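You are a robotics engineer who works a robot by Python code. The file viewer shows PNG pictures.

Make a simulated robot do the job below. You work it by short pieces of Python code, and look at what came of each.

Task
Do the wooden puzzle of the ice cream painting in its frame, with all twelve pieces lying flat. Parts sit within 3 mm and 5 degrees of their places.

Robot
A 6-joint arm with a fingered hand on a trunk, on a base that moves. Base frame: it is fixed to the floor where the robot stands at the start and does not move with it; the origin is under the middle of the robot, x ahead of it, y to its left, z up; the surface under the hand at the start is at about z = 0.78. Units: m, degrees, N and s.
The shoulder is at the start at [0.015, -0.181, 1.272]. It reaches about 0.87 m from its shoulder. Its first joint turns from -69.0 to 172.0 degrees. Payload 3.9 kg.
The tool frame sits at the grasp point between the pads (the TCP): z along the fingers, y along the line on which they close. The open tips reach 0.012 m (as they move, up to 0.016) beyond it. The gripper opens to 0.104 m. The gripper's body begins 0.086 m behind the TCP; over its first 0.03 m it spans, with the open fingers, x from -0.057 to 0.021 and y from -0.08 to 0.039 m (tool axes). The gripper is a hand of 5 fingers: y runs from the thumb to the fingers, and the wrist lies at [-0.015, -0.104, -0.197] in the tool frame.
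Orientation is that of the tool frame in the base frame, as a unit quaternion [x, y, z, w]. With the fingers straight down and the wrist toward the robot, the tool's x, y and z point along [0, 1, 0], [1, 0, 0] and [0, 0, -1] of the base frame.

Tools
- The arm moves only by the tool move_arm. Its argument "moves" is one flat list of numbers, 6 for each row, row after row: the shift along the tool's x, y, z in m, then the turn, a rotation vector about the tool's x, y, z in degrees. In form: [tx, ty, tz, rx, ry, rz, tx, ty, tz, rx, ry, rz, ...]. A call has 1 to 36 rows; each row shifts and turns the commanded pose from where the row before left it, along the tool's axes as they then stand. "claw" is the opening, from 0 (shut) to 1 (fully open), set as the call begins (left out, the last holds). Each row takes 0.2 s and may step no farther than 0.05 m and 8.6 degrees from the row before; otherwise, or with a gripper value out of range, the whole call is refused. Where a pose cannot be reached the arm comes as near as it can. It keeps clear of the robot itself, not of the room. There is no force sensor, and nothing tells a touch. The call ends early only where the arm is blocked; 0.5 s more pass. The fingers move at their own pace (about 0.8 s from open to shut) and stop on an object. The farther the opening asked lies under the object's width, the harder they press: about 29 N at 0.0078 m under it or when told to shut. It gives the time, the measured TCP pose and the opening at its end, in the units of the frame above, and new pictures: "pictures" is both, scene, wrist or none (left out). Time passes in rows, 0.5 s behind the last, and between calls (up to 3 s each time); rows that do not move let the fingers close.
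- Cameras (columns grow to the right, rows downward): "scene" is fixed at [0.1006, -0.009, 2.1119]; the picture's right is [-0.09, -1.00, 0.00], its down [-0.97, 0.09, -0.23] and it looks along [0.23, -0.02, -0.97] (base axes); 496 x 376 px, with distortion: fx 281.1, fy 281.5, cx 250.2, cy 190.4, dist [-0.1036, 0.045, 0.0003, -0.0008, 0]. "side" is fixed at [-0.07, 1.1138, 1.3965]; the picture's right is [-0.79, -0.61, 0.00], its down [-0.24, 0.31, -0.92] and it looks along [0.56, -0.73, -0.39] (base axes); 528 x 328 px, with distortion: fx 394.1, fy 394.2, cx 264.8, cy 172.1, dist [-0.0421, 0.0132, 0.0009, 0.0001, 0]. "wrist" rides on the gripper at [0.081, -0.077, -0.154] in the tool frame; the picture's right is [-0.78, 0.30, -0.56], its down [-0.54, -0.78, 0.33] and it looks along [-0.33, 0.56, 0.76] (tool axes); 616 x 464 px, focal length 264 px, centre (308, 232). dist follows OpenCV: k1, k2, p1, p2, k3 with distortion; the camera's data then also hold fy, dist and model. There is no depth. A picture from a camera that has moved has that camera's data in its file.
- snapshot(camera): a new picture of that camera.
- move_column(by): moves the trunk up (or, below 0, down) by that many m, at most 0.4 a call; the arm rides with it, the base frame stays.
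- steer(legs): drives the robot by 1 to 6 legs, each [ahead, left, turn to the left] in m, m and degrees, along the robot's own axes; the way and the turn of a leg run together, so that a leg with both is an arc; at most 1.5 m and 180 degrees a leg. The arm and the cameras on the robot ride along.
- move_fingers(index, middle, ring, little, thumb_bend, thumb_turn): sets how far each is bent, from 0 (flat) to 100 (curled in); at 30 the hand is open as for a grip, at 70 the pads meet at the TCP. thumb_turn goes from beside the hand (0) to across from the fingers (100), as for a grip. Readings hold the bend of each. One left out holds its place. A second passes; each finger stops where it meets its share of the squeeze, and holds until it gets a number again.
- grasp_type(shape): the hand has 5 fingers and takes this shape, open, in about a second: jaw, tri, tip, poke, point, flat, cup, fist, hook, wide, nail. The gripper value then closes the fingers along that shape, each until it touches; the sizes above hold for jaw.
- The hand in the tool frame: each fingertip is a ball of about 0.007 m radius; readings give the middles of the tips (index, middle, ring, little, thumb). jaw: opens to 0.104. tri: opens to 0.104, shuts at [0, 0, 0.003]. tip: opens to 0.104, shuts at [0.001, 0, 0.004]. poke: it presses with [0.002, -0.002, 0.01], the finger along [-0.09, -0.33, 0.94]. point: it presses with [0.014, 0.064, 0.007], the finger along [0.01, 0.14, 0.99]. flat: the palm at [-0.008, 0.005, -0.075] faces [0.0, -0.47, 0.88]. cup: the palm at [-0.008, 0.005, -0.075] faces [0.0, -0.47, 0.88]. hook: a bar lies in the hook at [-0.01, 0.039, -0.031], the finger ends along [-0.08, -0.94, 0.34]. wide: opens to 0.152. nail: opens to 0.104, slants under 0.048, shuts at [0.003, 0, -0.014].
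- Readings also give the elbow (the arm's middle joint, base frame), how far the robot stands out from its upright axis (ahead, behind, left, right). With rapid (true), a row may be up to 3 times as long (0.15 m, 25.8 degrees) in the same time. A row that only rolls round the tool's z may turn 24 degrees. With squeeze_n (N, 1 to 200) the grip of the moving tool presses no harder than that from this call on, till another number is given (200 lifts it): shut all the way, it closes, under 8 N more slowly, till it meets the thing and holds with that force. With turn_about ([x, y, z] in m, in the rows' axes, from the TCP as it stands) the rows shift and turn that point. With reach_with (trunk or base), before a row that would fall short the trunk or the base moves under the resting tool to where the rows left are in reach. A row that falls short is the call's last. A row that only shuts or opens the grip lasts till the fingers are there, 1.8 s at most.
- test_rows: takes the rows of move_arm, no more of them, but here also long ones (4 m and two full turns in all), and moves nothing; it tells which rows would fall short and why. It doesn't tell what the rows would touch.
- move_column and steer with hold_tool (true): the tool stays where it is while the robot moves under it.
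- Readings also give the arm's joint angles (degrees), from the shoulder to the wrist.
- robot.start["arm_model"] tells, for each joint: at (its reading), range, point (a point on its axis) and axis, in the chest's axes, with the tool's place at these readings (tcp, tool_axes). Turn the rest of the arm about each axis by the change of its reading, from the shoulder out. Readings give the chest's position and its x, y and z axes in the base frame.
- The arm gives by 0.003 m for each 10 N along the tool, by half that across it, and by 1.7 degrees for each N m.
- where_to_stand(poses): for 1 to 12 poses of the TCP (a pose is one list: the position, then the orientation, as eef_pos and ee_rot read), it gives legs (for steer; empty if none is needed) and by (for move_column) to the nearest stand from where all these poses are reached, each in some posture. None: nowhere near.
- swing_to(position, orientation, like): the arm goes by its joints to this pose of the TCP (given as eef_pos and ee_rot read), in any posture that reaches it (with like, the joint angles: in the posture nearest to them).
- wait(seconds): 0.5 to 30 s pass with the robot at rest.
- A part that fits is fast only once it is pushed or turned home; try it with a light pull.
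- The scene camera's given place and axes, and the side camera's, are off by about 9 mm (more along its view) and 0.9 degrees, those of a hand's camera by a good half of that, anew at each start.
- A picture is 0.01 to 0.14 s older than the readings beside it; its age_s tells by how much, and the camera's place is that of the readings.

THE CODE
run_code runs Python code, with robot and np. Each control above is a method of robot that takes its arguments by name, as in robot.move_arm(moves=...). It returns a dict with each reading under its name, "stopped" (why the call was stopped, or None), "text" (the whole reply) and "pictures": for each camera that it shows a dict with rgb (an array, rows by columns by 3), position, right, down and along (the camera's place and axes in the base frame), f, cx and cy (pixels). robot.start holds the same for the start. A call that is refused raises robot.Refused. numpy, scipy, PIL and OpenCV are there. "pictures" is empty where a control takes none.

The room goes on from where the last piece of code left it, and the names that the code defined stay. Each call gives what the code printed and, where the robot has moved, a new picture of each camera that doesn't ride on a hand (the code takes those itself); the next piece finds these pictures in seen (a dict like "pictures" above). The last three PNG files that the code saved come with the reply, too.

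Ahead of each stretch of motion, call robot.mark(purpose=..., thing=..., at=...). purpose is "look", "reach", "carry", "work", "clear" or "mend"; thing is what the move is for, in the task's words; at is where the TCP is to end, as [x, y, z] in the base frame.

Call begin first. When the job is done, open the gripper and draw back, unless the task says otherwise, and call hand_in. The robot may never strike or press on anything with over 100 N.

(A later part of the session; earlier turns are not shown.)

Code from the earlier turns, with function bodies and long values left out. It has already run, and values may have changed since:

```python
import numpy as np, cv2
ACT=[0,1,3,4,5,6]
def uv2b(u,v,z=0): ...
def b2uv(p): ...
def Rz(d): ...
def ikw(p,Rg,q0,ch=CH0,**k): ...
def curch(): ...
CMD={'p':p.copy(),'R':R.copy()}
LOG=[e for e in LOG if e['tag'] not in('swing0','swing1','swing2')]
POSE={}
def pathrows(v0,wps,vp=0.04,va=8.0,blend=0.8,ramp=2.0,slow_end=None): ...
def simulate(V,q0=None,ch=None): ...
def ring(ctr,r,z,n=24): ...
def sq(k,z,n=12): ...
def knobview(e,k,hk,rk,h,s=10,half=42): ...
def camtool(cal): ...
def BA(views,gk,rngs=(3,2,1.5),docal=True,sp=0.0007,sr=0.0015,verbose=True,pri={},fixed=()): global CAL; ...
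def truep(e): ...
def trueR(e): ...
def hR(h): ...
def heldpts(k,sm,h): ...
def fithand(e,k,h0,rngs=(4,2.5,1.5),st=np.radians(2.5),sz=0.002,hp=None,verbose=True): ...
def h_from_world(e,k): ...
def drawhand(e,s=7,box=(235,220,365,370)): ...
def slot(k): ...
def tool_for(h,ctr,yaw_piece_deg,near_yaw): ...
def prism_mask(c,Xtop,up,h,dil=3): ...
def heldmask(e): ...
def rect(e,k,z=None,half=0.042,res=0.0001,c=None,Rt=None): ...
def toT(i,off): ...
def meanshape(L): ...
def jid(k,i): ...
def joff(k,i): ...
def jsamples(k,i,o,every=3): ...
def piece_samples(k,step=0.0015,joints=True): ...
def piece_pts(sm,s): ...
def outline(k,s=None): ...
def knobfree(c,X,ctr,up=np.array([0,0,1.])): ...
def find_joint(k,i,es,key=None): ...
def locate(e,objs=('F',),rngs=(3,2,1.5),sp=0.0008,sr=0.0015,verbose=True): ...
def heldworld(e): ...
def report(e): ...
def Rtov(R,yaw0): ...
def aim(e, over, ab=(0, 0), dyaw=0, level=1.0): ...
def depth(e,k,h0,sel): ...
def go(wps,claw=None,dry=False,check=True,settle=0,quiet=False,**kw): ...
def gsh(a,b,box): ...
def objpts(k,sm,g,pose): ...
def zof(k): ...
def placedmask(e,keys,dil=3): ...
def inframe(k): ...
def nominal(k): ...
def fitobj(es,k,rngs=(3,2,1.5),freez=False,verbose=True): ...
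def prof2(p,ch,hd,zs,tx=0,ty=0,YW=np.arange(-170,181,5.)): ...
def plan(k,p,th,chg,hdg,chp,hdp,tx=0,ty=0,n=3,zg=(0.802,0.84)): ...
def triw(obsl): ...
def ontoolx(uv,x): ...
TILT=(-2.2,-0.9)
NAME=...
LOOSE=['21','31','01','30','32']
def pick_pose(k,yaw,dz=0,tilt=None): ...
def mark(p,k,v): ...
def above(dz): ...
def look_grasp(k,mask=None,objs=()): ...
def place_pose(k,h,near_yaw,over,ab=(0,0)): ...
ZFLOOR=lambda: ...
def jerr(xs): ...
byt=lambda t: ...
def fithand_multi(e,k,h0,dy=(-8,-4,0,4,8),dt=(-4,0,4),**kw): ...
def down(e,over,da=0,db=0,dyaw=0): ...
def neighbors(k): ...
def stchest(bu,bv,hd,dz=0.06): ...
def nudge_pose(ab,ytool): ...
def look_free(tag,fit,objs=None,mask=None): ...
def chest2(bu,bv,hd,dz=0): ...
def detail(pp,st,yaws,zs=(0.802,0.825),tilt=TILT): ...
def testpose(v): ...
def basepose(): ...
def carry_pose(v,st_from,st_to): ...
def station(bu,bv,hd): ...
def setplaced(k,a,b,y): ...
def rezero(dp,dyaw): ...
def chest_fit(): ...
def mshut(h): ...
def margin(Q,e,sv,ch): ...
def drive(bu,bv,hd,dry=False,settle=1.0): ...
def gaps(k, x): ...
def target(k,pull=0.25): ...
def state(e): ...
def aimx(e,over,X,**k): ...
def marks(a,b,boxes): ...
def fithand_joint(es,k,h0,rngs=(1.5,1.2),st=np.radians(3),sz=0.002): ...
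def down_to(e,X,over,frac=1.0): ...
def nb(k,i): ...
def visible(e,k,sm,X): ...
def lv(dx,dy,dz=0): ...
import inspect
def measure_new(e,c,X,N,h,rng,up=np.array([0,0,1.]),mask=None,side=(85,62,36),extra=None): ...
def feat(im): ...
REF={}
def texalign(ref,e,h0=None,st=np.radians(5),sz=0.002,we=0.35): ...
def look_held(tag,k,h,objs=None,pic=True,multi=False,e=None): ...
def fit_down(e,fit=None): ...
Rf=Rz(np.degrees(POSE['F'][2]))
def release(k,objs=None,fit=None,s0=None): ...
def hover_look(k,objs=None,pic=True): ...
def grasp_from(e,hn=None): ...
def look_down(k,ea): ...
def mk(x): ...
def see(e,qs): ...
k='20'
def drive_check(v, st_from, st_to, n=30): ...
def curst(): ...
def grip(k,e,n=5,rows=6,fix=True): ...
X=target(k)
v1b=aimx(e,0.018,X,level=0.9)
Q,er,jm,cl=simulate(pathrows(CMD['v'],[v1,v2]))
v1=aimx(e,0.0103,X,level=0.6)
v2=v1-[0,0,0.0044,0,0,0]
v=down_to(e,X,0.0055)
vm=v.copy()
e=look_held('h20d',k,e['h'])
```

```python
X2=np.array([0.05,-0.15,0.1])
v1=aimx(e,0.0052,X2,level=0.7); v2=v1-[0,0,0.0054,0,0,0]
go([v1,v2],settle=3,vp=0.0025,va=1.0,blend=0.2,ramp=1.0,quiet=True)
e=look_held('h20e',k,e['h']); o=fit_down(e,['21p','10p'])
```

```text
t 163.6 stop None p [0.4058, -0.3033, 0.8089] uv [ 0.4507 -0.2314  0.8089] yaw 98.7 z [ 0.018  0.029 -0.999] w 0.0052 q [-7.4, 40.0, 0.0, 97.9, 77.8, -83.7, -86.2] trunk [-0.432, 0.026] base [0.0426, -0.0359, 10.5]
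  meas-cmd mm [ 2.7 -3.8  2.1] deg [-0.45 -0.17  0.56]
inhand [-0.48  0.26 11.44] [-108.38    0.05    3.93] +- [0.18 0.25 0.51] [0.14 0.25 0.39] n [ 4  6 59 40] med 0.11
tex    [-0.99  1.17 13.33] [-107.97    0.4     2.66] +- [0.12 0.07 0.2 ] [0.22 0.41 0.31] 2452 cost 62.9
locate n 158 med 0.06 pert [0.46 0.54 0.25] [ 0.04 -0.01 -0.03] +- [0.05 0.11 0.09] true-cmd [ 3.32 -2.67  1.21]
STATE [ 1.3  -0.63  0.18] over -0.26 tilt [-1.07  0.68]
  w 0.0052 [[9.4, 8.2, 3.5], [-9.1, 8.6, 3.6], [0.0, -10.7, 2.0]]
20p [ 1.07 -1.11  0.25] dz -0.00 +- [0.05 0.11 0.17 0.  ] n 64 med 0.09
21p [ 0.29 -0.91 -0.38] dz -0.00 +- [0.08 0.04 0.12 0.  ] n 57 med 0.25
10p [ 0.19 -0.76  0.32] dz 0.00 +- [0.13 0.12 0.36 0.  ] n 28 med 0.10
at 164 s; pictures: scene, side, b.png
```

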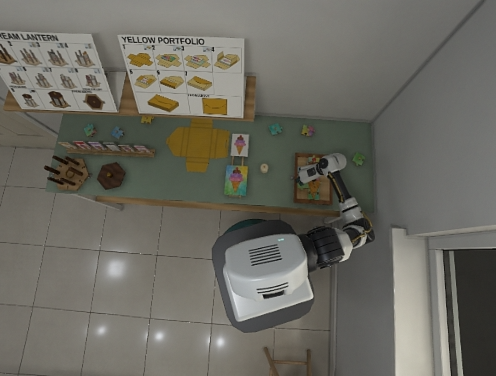

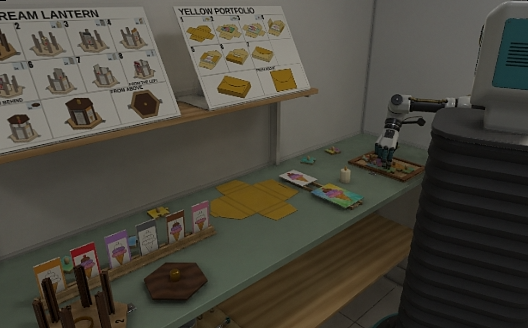

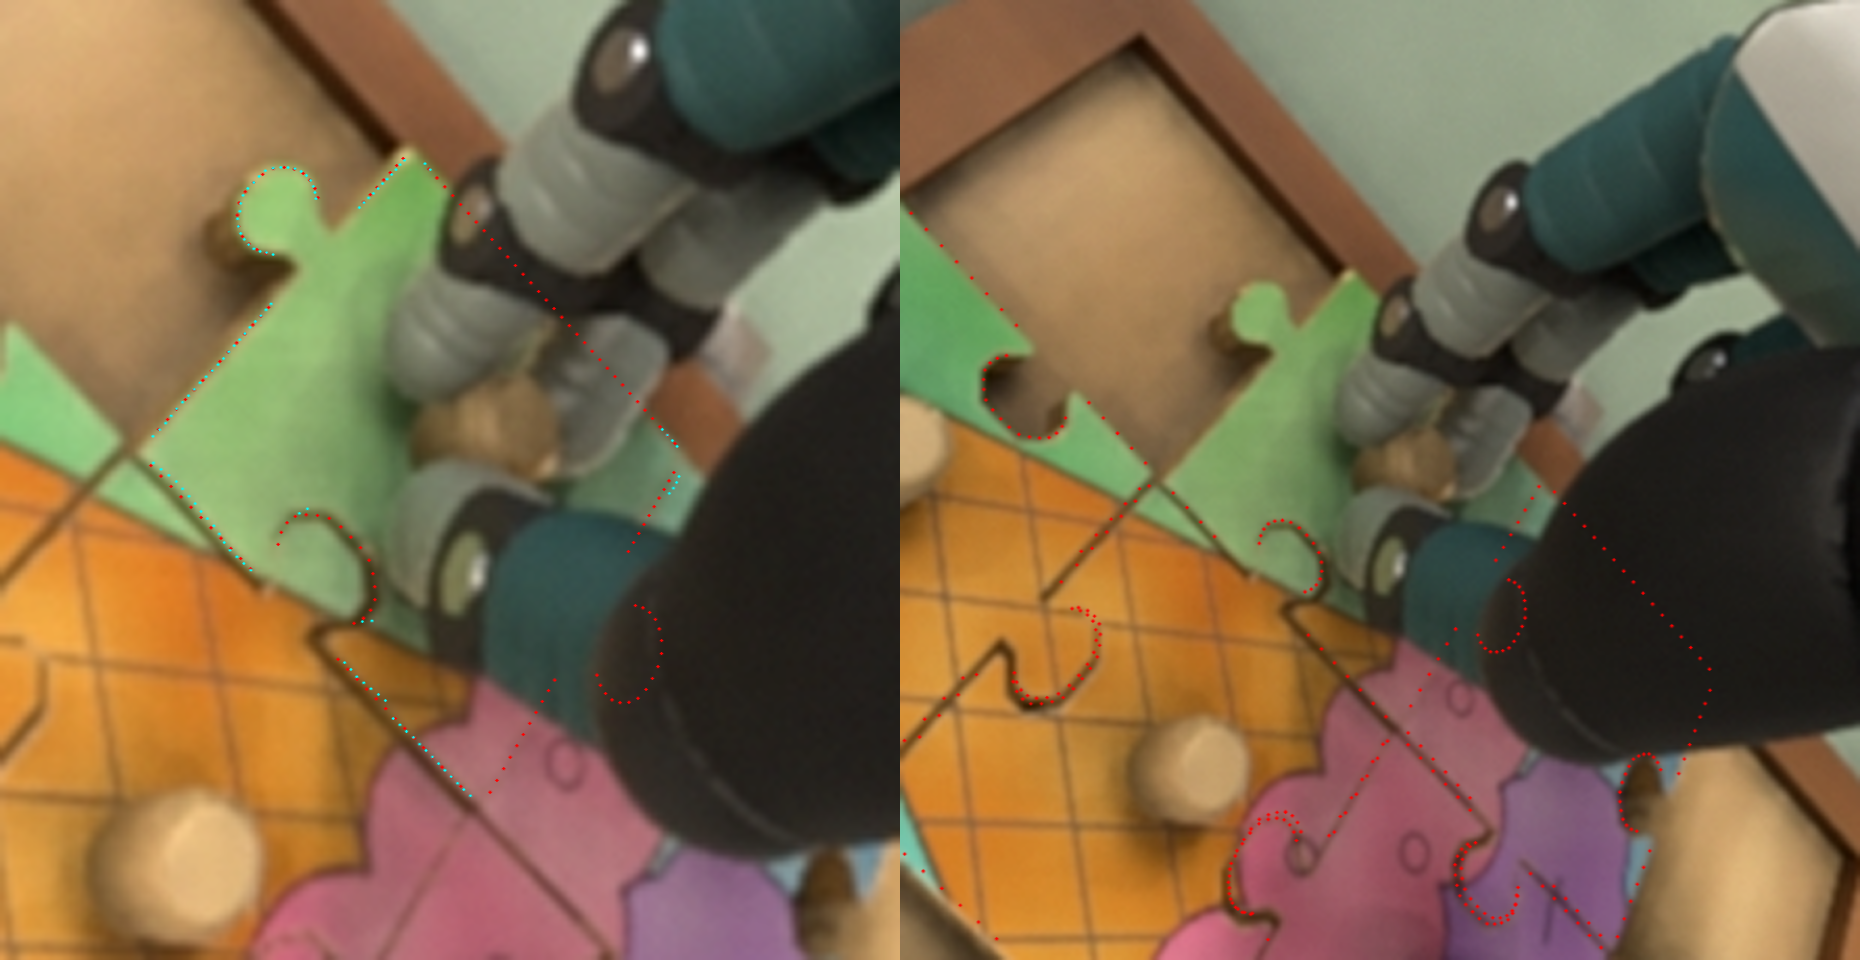

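```python
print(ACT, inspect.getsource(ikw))
def qof(p,R,q0,ch): return ikw(p,R,q0,ch,lim=False)[0]
for grp,st in (('h21',(-0.001,0.108,-0.3)),('h31',(-0.001,0.108,-0.3)),('h20',None)):
    ch=curch() if st is None else chest2(*st); prev=None; rows_=[]
    for x in LOG:
        if not x['tag'].startswith(grp) or x['tag'] in('h21c','h21d'): continue
        qc=qof(x['cmd']['p'],x['cmd']['R'],x['q'],ch); qt=qof(truep(x)-[0.0022,-0.002,0.0015],trueR(x),qc,ch)
        rows_.append((x['tag'],None if prev is None else (qc-prev)[ACT],(qt-qc)[ACT],(x['q']-qc)[ACT])); prev=qc
    m=np.mean([r[2] for r in rows_],0); m2=np.mean([r[3] for r in rows_],0)
    for t,d,er,rd in rows_: print(t,'dq',None if d is None else d.round(2),' err',(er-m).round(2),' read',(rd-m2).round(2))
```

```text
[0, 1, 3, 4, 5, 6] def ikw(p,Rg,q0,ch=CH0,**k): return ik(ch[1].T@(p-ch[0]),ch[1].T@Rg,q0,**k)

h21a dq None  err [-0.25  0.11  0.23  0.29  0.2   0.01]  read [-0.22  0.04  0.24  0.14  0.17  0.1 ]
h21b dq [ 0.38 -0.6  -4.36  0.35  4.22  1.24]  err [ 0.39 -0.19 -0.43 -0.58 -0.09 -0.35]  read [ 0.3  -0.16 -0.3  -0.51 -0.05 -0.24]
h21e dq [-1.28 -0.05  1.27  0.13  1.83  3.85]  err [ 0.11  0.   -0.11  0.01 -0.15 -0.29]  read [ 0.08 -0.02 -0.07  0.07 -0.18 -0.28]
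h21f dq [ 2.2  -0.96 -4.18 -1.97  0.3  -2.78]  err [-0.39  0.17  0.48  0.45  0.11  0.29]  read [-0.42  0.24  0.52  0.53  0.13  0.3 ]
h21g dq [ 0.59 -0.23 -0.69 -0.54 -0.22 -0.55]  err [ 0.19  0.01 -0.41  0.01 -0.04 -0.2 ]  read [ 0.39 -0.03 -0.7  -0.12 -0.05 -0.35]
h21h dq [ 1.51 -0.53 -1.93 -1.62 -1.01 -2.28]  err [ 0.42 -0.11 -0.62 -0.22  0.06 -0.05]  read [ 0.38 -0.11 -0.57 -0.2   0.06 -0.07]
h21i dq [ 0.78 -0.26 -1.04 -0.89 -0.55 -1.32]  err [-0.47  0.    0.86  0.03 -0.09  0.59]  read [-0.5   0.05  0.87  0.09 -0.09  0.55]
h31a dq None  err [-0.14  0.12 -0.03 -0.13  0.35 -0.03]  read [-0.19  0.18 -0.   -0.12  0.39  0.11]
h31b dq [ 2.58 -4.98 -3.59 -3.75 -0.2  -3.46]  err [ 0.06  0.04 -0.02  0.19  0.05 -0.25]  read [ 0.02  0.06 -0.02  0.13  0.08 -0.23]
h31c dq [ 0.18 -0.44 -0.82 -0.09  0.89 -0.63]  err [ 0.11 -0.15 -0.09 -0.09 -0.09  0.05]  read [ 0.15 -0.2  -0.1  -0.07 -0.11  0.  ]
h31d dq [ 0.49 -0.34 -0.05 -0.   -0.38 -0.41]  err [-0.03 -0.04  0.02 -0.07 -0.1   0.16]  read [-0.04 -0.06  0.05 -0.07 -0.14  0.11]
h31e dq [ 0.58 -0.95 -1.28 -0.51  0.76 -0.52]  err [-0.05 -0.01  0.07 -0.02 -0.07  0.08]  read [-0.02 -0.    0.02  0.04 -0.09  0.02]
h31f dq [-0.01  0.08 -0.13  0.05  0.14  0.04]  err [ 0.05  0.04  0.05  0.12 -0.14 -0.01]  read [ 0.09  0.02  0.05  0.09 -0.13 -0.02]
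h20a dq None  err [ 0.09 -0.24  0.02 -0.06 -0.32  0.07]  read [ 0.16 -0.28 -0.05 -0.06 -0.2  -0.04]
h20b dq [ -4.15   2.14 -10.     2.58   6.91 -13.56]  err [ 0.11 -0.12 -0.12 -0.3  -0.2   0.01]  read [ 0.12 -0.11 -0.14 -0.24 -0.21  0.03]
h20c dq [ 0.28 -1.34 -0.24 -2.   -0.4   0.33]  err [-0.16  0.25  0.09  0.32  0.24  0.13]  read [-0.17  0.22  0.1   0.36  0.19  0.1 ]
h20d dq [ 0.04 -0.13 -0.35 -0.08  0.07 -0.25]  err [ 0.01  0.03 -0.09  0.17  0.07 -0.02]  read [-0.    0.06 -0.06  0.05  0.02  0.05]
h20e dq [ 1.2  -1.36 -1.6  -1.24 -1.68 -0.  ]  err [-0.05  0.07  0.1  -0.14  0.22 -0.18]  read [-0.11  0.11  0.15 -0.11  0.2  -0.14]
at 164 s; pictures: none, as the robot has not moved
```

```python
v=CMD['v']+np.r_[Rf@np.array([-0.0009,0.0015,0.0001]),0,0,0]
go([v],settle=4,ramp=0.5,quiet=True)
e=look_held('h20f',k,e['h']); o=fit_down(e,['21p','10p','31p'])
```

```text
t 164.9 stop None p [0.4053, -0.3011, 0.8098] uv [ 0.4498 -0.2293  0.8098] yaw 98.7 z [ 0.018  0.029 -0.999] w 0.0052 q [-7.6, 40.0, 0.0, 98.3, 77.7, -83.6, -86.0] trunk [-0.432, 0.026] base [0.0426, -0.0359, 10.5]
  meas-cmd mm [ 2.9 -3.2  2.9] deg [-0.45 -0.17  0.56]
inhand [-1.09  1.3  13.93] [-107.81    0.42    1.66] +- [0.13 0.15 0.32] [0.16 0.3  0.27] n [10  5 59 52] med 0.12
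tex    [-0.93  1.15 13.29] [-107.61    0.31    2.05] +- [0.13 0.07 0.21] [0.22 0.46 0.33] 2528 cost 67.8
locate n 157 med 0.07 pert [ 1.44 -1.48  0.22] [ 0.01 -0.09 -0.07] +- [0.04 0.1  0.09] true-cmd [ 3.1  -3.01  1.68]
STATE [0.17 0.54 0.55] over 0.36 tilt [-0.95  0.1 ]
  w 0.0052 [[9.4, 8.2, 3.5], [-9.1, 8.6, 3.6], [0.0, -10.7, 2.0]]
20p [0.05 0.36 0.41] dz 0.00 +- [0.05 0.12 0.18 0.  ] n 64 med 0.08
21p [ 0.3  -0.73 -0.23] dz -0.00 +- [0.08 0.03 0.12 0.  ] n 58 med 0.27
10p [ 0.04 -0.66  0.29] dz 0.00 +- [0.19 0.19 0.56 0.  ] n 28 med 0.10
31p [0.27 0.03 0.04] dz -0.00 +- [0.03 0.03 0.07 0.  ] n 174 med 0.31
at 165 s; pictures: scene, side, b.png
```

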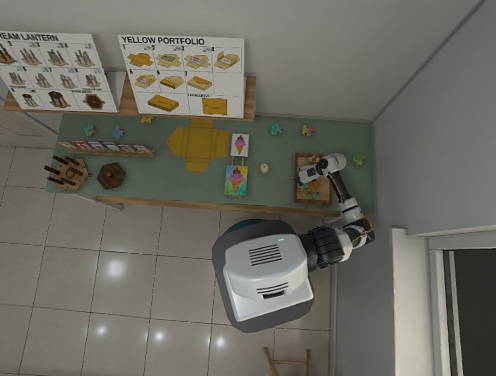

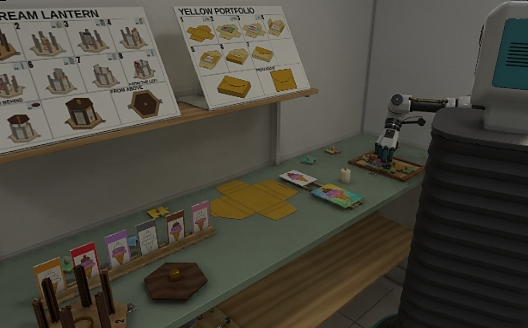

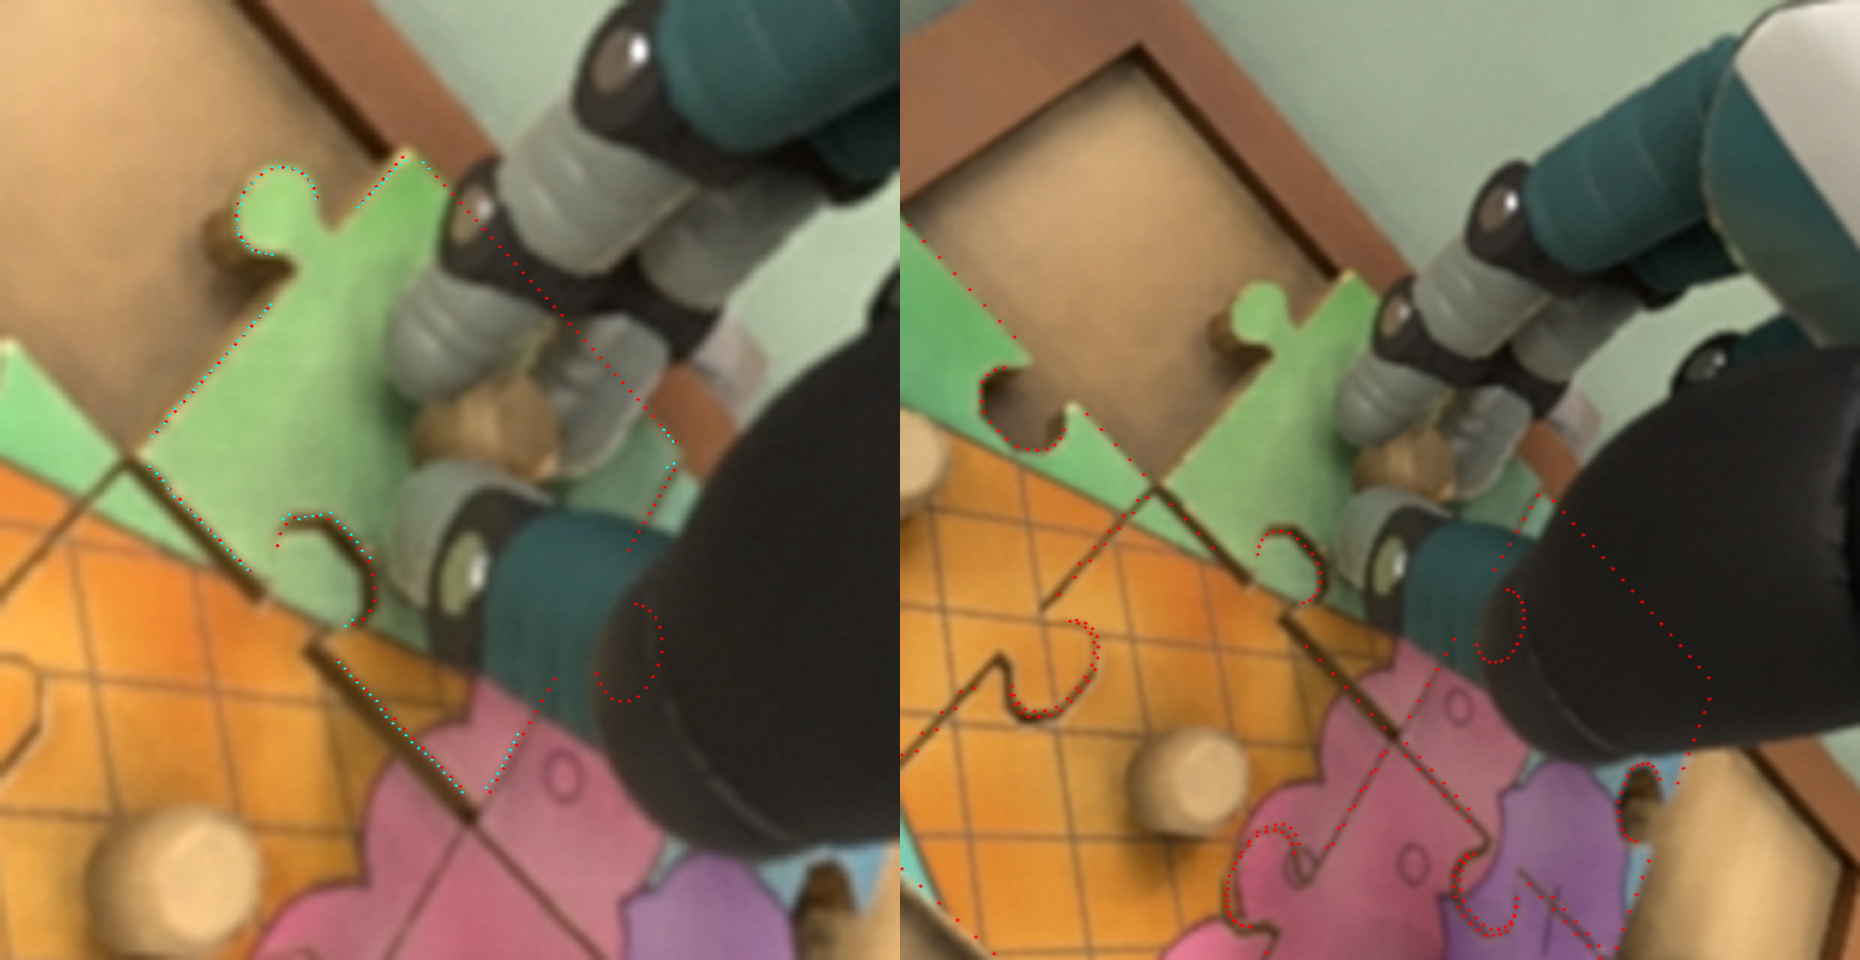

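```python
setplaced('21p',0.25,-0.65,-0.2); setplaced('10p',0.05,-0.5,0.3); setplaced('31p',0.2,0.0,0.1)
eo=release(k,fit=['21p','31p','10p','11p','01p'],s0=o['20p'])
k='30'; ch=curch(); hd=basepose()[1]
for r in plan('30',POSE['30'],np.degrees(POSE['30'][2]),ch,hd,ch,hd,*TILT,n=8): print(r)
detail(b2uv(np.r_[POSE['30'][:2],0]),curst(),[-105,-100,-95,-90,-85])
detail(b2uv(slot('30')),curst(),[13,18,23,28,33],zs=(0.806,0.836))
```

```text
locate n 155 med 0.07 pert [ 1.48 -1.5   0.22] [ 0.01 -0.08 -0.06] +- [0.04 0.1  0.09] true-cmd [ 3.15 -3.03  1.79]
20p [ 0.02 -0.83  1.4 ] dz 0.00 +- [0.05 0.07 0.11 0.  ] n 71 med 0.12
21p [ 0.35 -0.74 -0.24] dz -0.00 +- [0.08 0.03 0.12 0.  ] n 58 med 0.26
31p [0.29 0.05 0.01] dz -0.00 +- [0.03 0.03 0.06 0.  ] n 171 med 0.29
10p [ 0.08 -0.59  0.25] dz -0.00 +- [0.12 0.13 0.3  0.  ] n 21 med 0.06
11p [-0.37 -0.1   0.35] dz 0.00 +- [0.12 0.1  0.32 0.  ] n 31 med 0.08
01p [0.12 0.35 0.53] dz -0.00 +- [0.13 0.06 0.18 0.  ] n 59 med 0.13
(1.06, -100, 18, 1.06, 1.7, [20.0, 33.0, 0.0, 45.0, -8.0, -74.0, 99.0], [-40.0, 28.0, 0.0, 120.0, 16.0, -39.0, 8.0])
(1.05, -105, 13, 1.05, 2.0, [23.0, 32.0, 0.0, 41.0, -9.0, -76.0, 102.0], [-39.0, 25.0, 0.0, 120.0, 10.0, -40.0, 13.0])
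(1.04, -110, 8, 1.04, 2.15, [27.0, 32.0, 0.0, 35.0, -11.0, -76.0, 105.0], [-39.0, 22.0, 0.0, 120.0, 5.0, -41.0, 18.0])
(0.98, -95, 23, 0.98, 1.28, [16.0, 34.0, 0.0, 49.0, -7.0, -73.0, 96.0], [-40.0, 31.0, 0.0, 120.0, 22.0, -38.0, 2.0])
(0.86, -90, 28, 0.91, 0.86, [13.0, 34.0, 0.0, 53.0, -6.0, -71.0, 93.0], [-40.0, 34.0, 0.0, 120.0, 28.0, -37.0, -4.0])
(0.59, -85, 33, 0.84, 0.59, [11.0, 35.0, 0.0, 56.0, -5.0, -68.0, 90.0], [-40.0, 37.0, 0.0, 120.0, 34.0, -36.0, -10.0])
(0.59, -115, 3, 0.59, 2.23, [32.0, 31.0, 0.0, 27.0, -12.0, -76.0, 109.0], [-38.0, 19.0, 0.0, 120.0, 0.0, -43.0, 22.0])
(0.58, -75, 43, 0.75, 0.58, [6.0, 37.0, 0.0, 61.0, -2.0, -63.0, 84.0], [-39.0, 43.0, 0.0, 119.0, 47.0, -37.0, -23.0])
   -105 [ 21.  33.   0.  48.  -8. -81. 101.] sv 0.056  | z0.802 rightwall 0.026 | z0.825 rightwall 0.026
   -100 [ 18.  34.   0.  52.  -7. -79.  98.] sv 0.062  | z0.802 rightwall 0.027 | z0.825 rightwall 0.027
   -95 [ 15.  35.   0.  55.  -6. -78.  95.] sv 0.067  | z0.802 rightwall 0.025 | z0.825 rightwall 0.025
   -90 [ 12.  36.   0.  59.  -4. -75.  92.] sv 0.071  | z0.802 rightwall 0.023 | z0.825 rightwall 0.023
   -85 [  9.  37.   0.  62.  -3. -73.  89.] sv 0.075  | z0.802 rightwall 0.021 | z0.825 rightwall 0.021
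   13 [-40.  27.   0. 125.   8. -44.  19.] sv 0.067  | z0.806  | z0.836 
   18 [-41.  31.   0. 125.  13. -42.  15.] sv 0.066  | z0.806  | z0.836 sill 0.045
   23 [-41.  34.   0. 125.  18. -40.  11.] sv 0.065  | z0.806  | z0.836 sill 0.036
   28 [-42.  38.   0. 125.  23. -39.   6.] sv 0.064  | z0.806 sill 0.043 | z0.836 sill 0.026
   33 [-42.  41.   0. 125.  29. -37.   1.] sv 0.063  | z0.806 sill 0.035 | z0.836 sill 0.016 casing 0.048
at 166 s; pictures: scene, side, b.png
```

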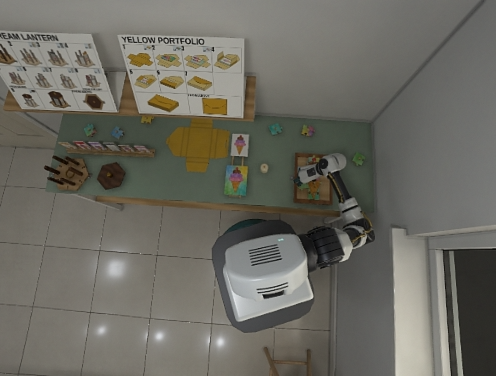

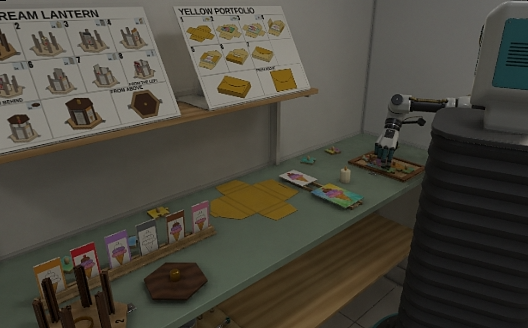

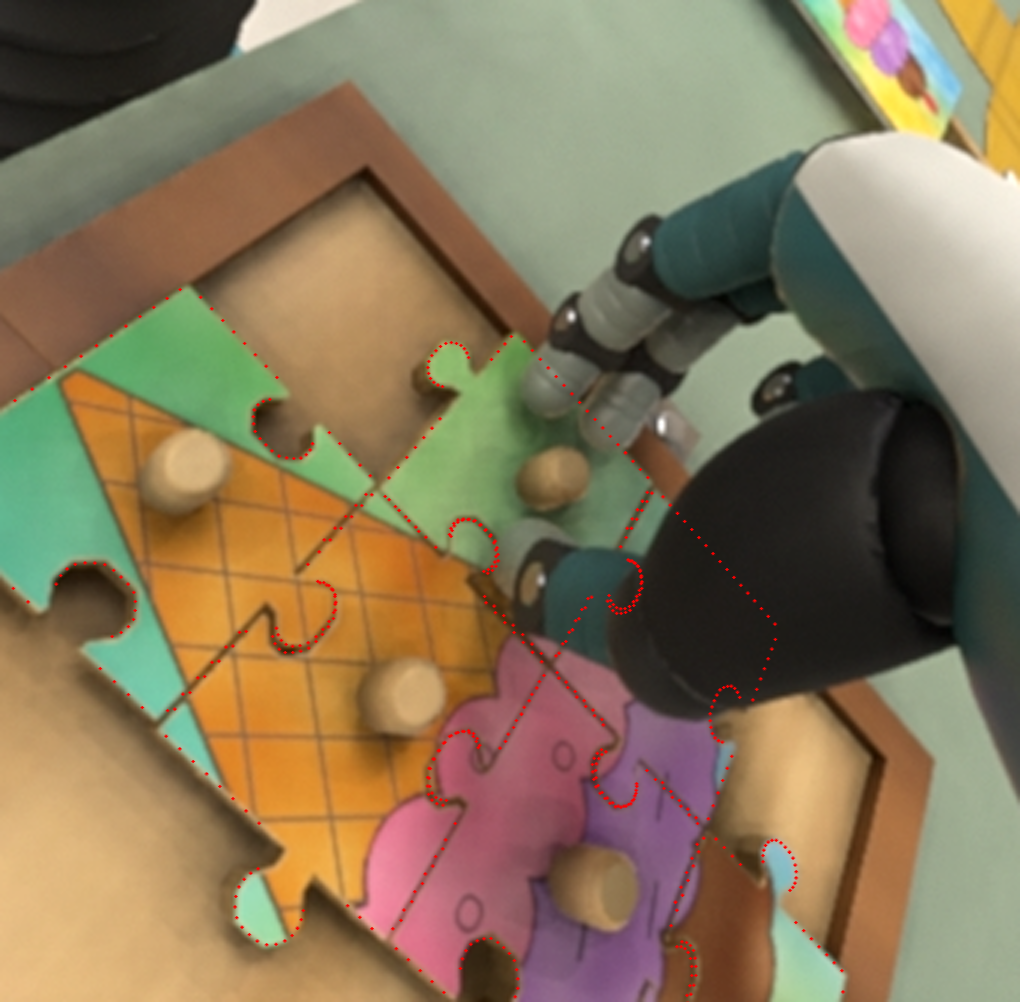

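```python
def thumb_push(e,q,ab,dirab,dist=0.0123,pre=0.0025):
    R=trueR(e); th=truep(e)+R@e['tips'][4]; Rf=Rz(np.degrees(POSE['F'][2])); n=Rf@np.r_[dirab,0]; n/=np.linalg.norm(n)
    tgt=slot(q[:2])+Rf@np.r_[np.array(ab)*1e-3,0]; d=tgt-dist*n-th; d[2]=0
    print('thumb now',(Rf.T@(th-slot(q[:2]))*1e3).round(1),'tips',e['tips'][[0,1,4]].tolist(),'move',(Rf.T@d*1e3).round(1))
    return e['cmd']['v']+np.r_[d-pre*n,0,0,0],e['cmd']['v']+np.r_[d,0,0,0]
va,vb=thumb_push(eo,'20p',(0.0,0.6),(-0.1,1.0))
robot.mark(purpose='work',thing=NAME['20'],at=[round(float(x),3) for x in vb[:3]])
go([va,vb],settle=3,vp=0.003,blend=0.3,ramp=1.0,quiet=True)
setplaced('20p',0,0.3,0.3)
en=look_free('n20',['20p']); o=see(en,['21p','10p','31p'])
```

```text
thumb now [  5.1 -19.4  13.3] tips [[0.0096, 0.019, 0.0043], [-0.0088, 0.0184, 0.0039], [0.0003, -0.0191, 0.0032]] move [-3.9  7.8  0. ]
locate n 154 med 0.07 pert [0.24 0.48 0.98] [ 0.04 -0.    0.05] +- [0.04 0.1  0.1 ] true-cmd [ 2.15 -1.89  0.76]
20p [-0.38  0.79 -0.03] dz 0.00 +- [0.04 0.05 0.09 0.  ] n 76 med 0.15
21p [-0.06  0.07  0.55] dz -0.00 +- [0.13 0.07 0.19 0.  ] n 36 med 0.12
10p [-0.45 -0.28 -0.03] dz 0.00 +- [0.08 0.13 0.31 0.  ] n 40 med 0.09
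31p [ 0.27  0.14 -0.08] dz -0.00 +- [0.03 0.02 0.06 0.  ] n 172 med 0.24
at 168 s; pictures: scene, side, b.png
```

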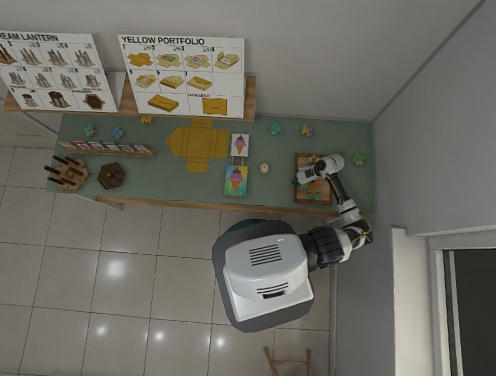

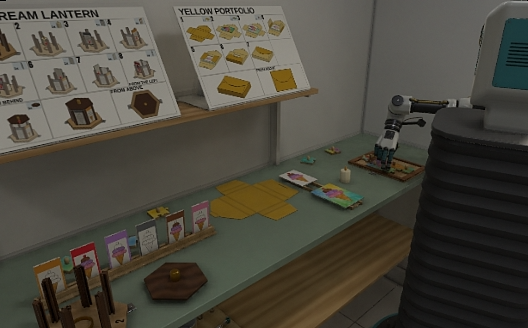

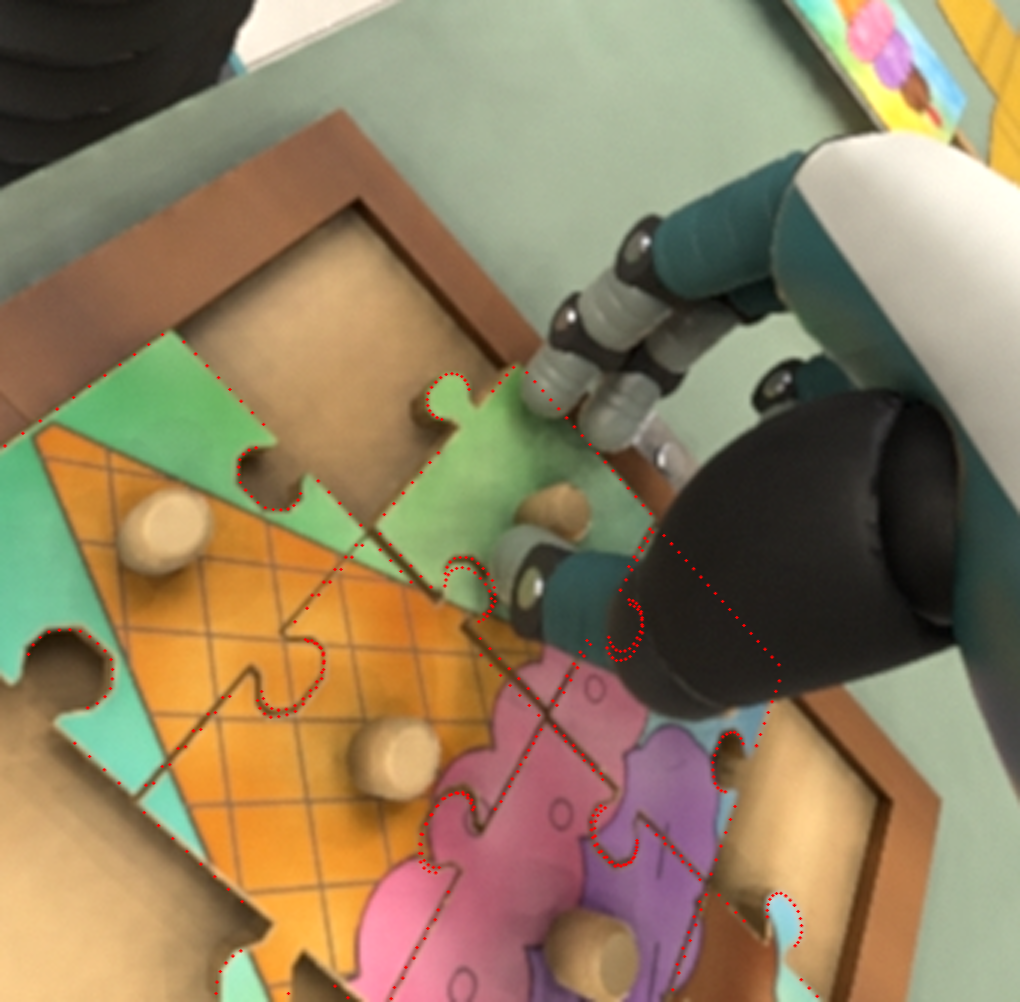

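```python
for q in o: setplaced(q,*o[q])
setplaced('20p',-0.38,0.7,0); setplaced('21p',0.0,-0.05,0.35); setplaced('11p',-0.3,-0.2,0.3)
k='30'; OFF=np.array([0.0022,-0.002,0.0014])
vg=pick_pose(k,-100); vh=vg+[0,0,0.026,0,0,0]
w0=CMD['v']+np.r_[Rf@np.array([0.001,-0.004,0.003]),0,0,0]; w1=w0+[0,0,0.04,0,0,0]
for mid in ([],[np.r_[uv2b(0.53,-0.36,0.85),-10,TILT]],[np.r_[uv2b(0.53,-0.38,0.85),-50,TILT]]):
    V=pathrows(CMD['v'],[w0,w1]+mid+[vh+[0,0,0.02,0,0,0],vh,vg]); Q,er,jm,cl=simulate(V); print(len(V),Q[-1].round(0),round(er,4),round(jm,1),cl,np.abs(np.diff(Q,axis=0)).max().round(0))
print(b2uv(vg[:3]))
```

```text
30 [ 19.  32.   0.  47.  -8. -75. 100.] 0.0 25.6 {'rightwall': (0.014, 9), 'sill': (0.007, 18), 'casing': (-0.004, 9)} 16.0
30 [ 19.  32.   0.  47.  -8. -75. 100.] 0.0 28.7 {'rightwall': (0.02, 9), 'sill': (0.007, 16), 'casing': (0.002, 9)} 15.0
30 [ 19.  32.   0.  47.  -8. -75. 100.] 0.0 26.8 {'rightwall': (0.022, 9), 'sill': (0.007, 15), 'casing': (0.004, 9)} 15.0
[ 0.59533057 -0.50991752  0.7998004 ]
at 168 s; pictures: none, as the robot has not moved
```

```python
res_=[]
for u in (0.48,0.53,0.58):
  for v_ in (-0.2,-0.25,-0.3):
    for yw in (20,-10,-40):
        mid=[np.r_[uv2b(u,v_,0.85),yw,TILT]]
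        V=pathrows(CMD['v'],[w0,w1]+mid+[vh+[0,0,0.02,0,0,0],vh]); Q,er,jm,cl=simulate(V)
        res_.append((round(min([x[0] for kk,x in cl.items() if kk not in('self','rightwall')]+[0.06]),3),cl.get('rightwall'),u,v_,yw,len(V),round(er,4),round(jm,1),cl))
for r in sorted(res_,key=lambda r:-r[0])[:10]: print(r)
```

```text
(0.034, (0.031, 28), 0.58, -0.2, 20, 29, np.float64(0.0), np.float64(31.0), {'rightwall': (0.031, 28), 'sill': (0.034, 3)})
(0.026, (0.031, 28), 0.58, -0.2, -10, 29, np.float64(0.0), np.float64(30.5), {'rightwall': (0.031, 28), 'sill': (0.026, 4), 'self': (0.043, 15)})
(0.025, (0.031, 28), 0.53, -0.2, 20, 29, np.float64(0.0), np.float64(30.8), {'rightwall': (0.031, 28), 'sill': (0.025, 4)})
(0.023, (0.031, 28), 0.58, -0.25, 20, 29, np.float64(0.0), np.float64(31.2), {'rightwall': (0.031, 28), 'sill': (0.023, 5)})
(0.02, (0.031, 28), 0.58, -0.2, -40, 29, np.float64(0.0), np.float64(28.9), {'rightwall': (0.031, 28), 'sill': (0.02, 5), 'casing': (0.058, 5), 'self': (-0.009, 18)})
(0.018, (0.031, 28), 0.53, -0.2, -10, 29, np.float64(0.0), np.float64(27.9), {'rightwall': (0.031, 28), 'sill': (0.018, 5), 'casing': (0.056, 5), 'self': (0.036, 15)})
(0.016, (0.031, 28), 0.58, -0.25, -10, 29, np.float64(0.0), np.float64(30.8), {'rightwall': (0.031, 28), 'sill': (0.016, 6), 'casing': (0.054, 6)})
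(0.015, (0.031, 28), 0.48, -0.2, 20, 29, np.float64(0.0), np.float64(24.5), {'rightwall': (0.031, 28), 'sill': (0.015, 5), 'casing': (0.052, 5)})
(0.015, (0.031, 28), 0.53, -0.2, -40, 29, np.float64(0.0), np.float64(26.2), {'rightwall': (0.031, 28), 'sill': (0.015, 5), 'casing': (0.051, 5), 'self': (-0.024, 18)})
(0.014, (0.031, 28), 0.58, -0.3, 20, 29, np.float64(0.0), np.float64(31.3), {'rightwall': (0.031, 28), 'sill': (0.014, 7), 'casing': (0.046, 6)})
at 168 s; pictures: none, as the robot has not moved
```

```python
w1=w0+[0,0,0.026,0,0,0]
mid=[np.r_[uv2b(0.54,-0.22,0.84),80,TILT],np.r_[uv2b(0.59,-0.23,0.84),20,TILT],np.r_[uv2b(0.595,-0.36,0.84),-45,TILT]]
WP=[w0,w1]+mid+[vh+[0,0,0.012,0,0,0],vh]
V=pathrows(CMD['v'],WP,blend=0.6); Q,er,jm,cl=simulate(V); print(len(V),er,jm,cl); print(V[:5]-CMD['v'])
vq=np.r_[slot('30')[:2],0.806,18,TILT]; vp=vq+[0,0,0.032,0,0,0]
for mid2 in ([],[np.r_[uv2b(0.50,-0.30,0.843),-30,TILT]],[np.r_[uv2b(0.46,-0.24,0.843),-15,TILT]]):
    V2=pathrows(vg,[vg+[0,0,0.043,0,0,0]]+mid2+[vp+[0,0,0.004,0,0,0],vp,vq]); print(len(V2),simulate(V2,q0=Q[-1])[1:])
```

```text
28 1.4692826113614217e-05 32.432968336444375 {'rightwall': (0.031, 27), 'sill': (0.049, 1)}
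[[  0.00038385  -0.00241093   0.0085954   -0.03602596  -0.0004388    0.00051284]
 [  0.01073077  -0.00554852   0.02783072  -1.97477886  -0.02405295   0.02811163]
 [  0.04870274  -0.0108271    0.03107191  -9.18732684  -0.1119023    0.13078464]
 [  0.08671011  -0.01617845   0.0326872  -16.72649932  -0.19914276   0.23274601]
 [  0.1010234   -0.01934016   0.03309356 -24.60872069  -0.22108986   0.25839646]]
19 (np.float64(1.897653733055583e-05), np.float64(18.984921134659615), {'rightwall': (0.031, 0), 'sill': (0.029, 12)})
19 (np.float64(1.8536639652975464e-05), np.float64(18.952303212307854), {'rightwall': (0.031, 0), 'sill': (0.045, 15)})
19 (np.float64(1.7536509728157902e-05), np.float64(18.800486041438006), {'rightwall': (0.031, 0), 'sill': (0.046, 16)})
at 168 s; pictures: none, as the robot has not moved
```

```python
mark('reach',k,vg)
go(WP,blend=0.6,settle=2,quiet=True)
ea=hover_look(k)
```

```text
t 174.6 stop None p [0.5057, -0.6028, 0.8301] uv [ 0.5991 -0.51    0.8301] yaw -99.5 z [-0.031 -0.036 -0.999] w 0.0243 q [16.3, 34.7, 0.0, 55.6, -6.0, -81.9, 97.8] trunk [-0.432, 0.026] base [0.0426, -0.0359, 10.5]
  meas-cmd mm [ 3.7 -0.7  4.3] deg [-0.01  0.53  0.46]
inhand [-0.74  3.48 41.31] [-28.26   1.33   1.92] +- [0.11 0.11 0.29] [0.12 0.26 0.19] n [61 50 50 16] med 0.07
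moved from expected [-1.4 -0.6  1.6] 0.1
at 175 s; pictures: scene, side, b.png
```

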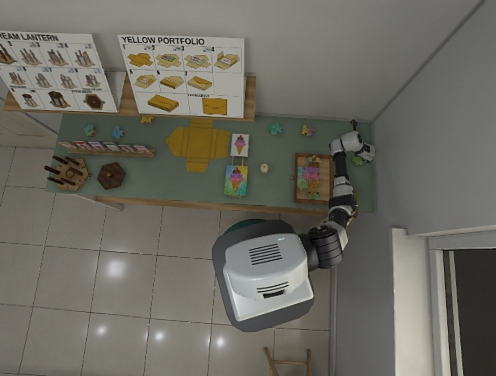

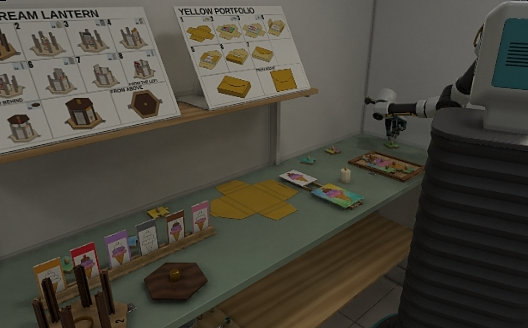

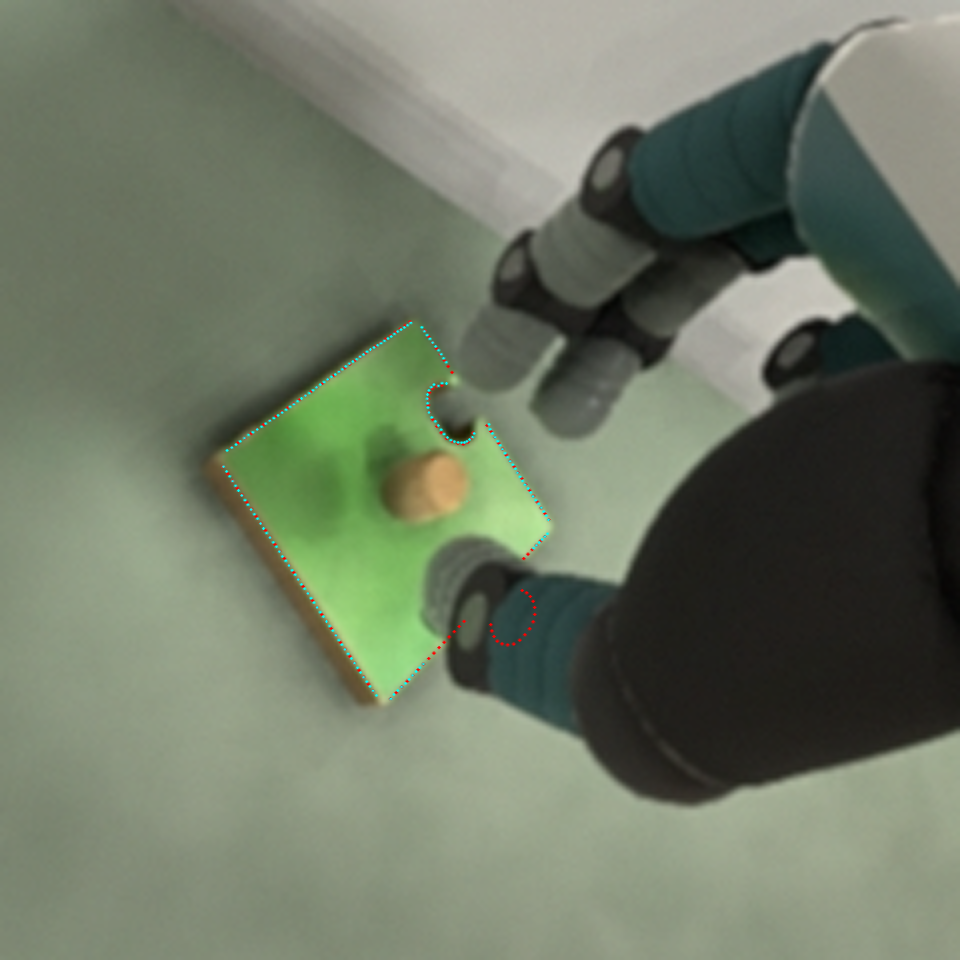

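```python
HN=np.array([0.0,0.002,0.0126])
v=grasp_from(ea)
go([v],settle=2,vp=0.015,quiet=True)
eg=look_down(k,ea)
if np.abs(eg['h'][:3]-HN).max()<0.0025: c=grip(k,eg,5)
```

```text
t 176.2 stop None p [0.5027, -0.6063, 0.8025] uv [ 0.5968 -0.514   0.8025] yaw -99.4 z [-0.029 -0.034 -0.999] w 0.0234 q [18.7, 32.8, 0.0, 47.4, -8.4, -75.7, 98.7] trunk [-0.432, 0.026] base [0.0426, -0.0359, 10.5]
  meas-cmd mm [ 2.6 -1.8  5.3] deg [0.09 0.41 0.58]
inhand [-0.4   2.08 14.08] [-28.33   1.41   2.28] +- [0.16 0.21 0.44] [0.14 0.36 0.37] n [11 50 40 10] med 0.11
  knob off aim [-0.4  0.1  1.5]
width 0.0043 [[0.0091, 0.0111, 0.0045], [-0.0094, 0.0133, 0.0044], [0.0003, -0.0068, 0.0031]]
inhand [-1.45  5.19 13.28] [-27.99   1.19   1.86] +- [0.13 0.13 0.34] [0.2  0.46 0.34] n [ 7 44 50 10] med 0.09
at 178 s; pictures: scene, side, b.png
```

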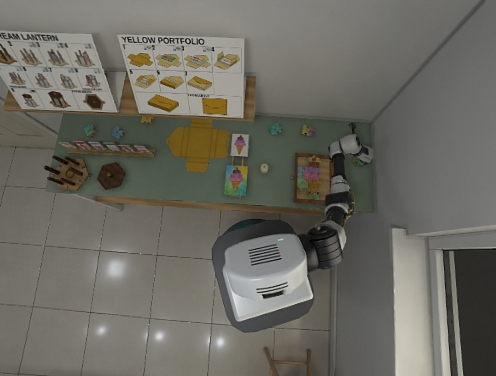

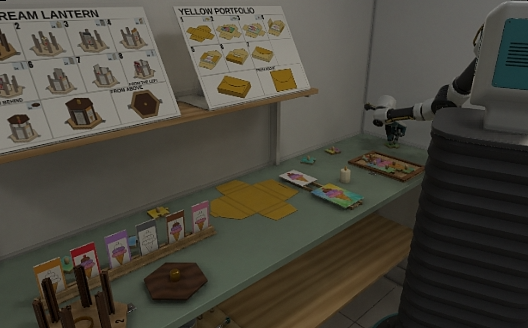

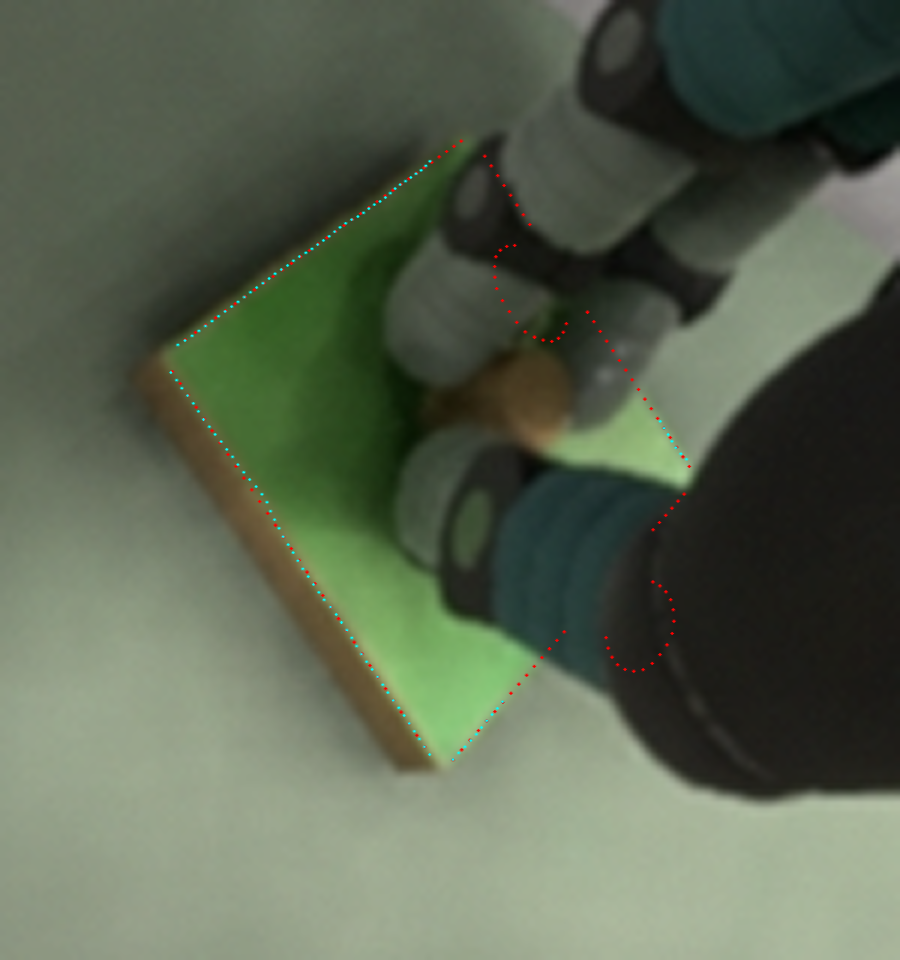

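```python
LOOSE.remove(k); REF.pop(k)
OFF=np.array([0.0022,-0.002,0.0014])
vp=place_pose(k,c['h'],18,0.029); vq=place_pose(k,c['h'],18,0.0); print(vp)
WP=[above(0.046),np.r_[uv2b(0.50,-0.30,0.845),-30,TILT],vp+[0,0,0.007,0,0,0],vp]
Q,er,jm,cl=simulate(pathrows(CMD['v'],WP+[vq])); print(cl,jm)
assert min(v[0] for kk,v in cl.items() if kk!='self')>0.02
mark('carry',k,vq)
go(WP,settle=3,quiet=True)
e=look_held('h30a',k,c['h']); OFF=truep(e)-CMD['p']; o=see(e,['20p','31p','21p','10p'])
```

```text
[ 0.3450108  -0.28910241  0.83567555 18.60623812 -1.85738289 -1.19406476]
{'rightwall': (0.028, 0), 'sill': (0.044, 15)} 18.054162219692387
inhand [-0.39  3.91 10.25] [-25.86   2.7    3.77] +- [0.25 0.25 0.56] [0.35 0.62 0.39] n [ 7 39 50  9] med 0.12
locate n 312 med 0.08 pert [ 0.42 -0.92  0.64] [-0.    0.07  0.02] +- [0.07 0.07 0.16] true-cmd [ 1.81 -2.82  1.03]
STATE [-2.34 -0.47  2.65] over 31.59 tilt [ 2.36 -0.3 ]
  w 0.0062 [[9.5, 10.5, 4.6], [-9.4, 13.3, 4.4], [0.3, -6.8, 3.1]]
20p [-0.38  1.05 -0.34] dz -0.00 +- [9.86 1.67 0.48 0.  ] n 23 med 0.03
31p [-0.26 -0.06 -0.01] dz -0.00 +- [0.04 0.05 0.12 0.  ] n 107 med 0.09
21p [ 0.   -0.05  0.35] dz 0.00 +- [10.   10.   17.19  0.  ] n 0 med nan
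10p [-0.45 -0.28 -0.03] dz 0.00 +- [10.   10.   17.19  0.  ] n 0 med nan
at 183 s; pictures: scene, side, b.png
```

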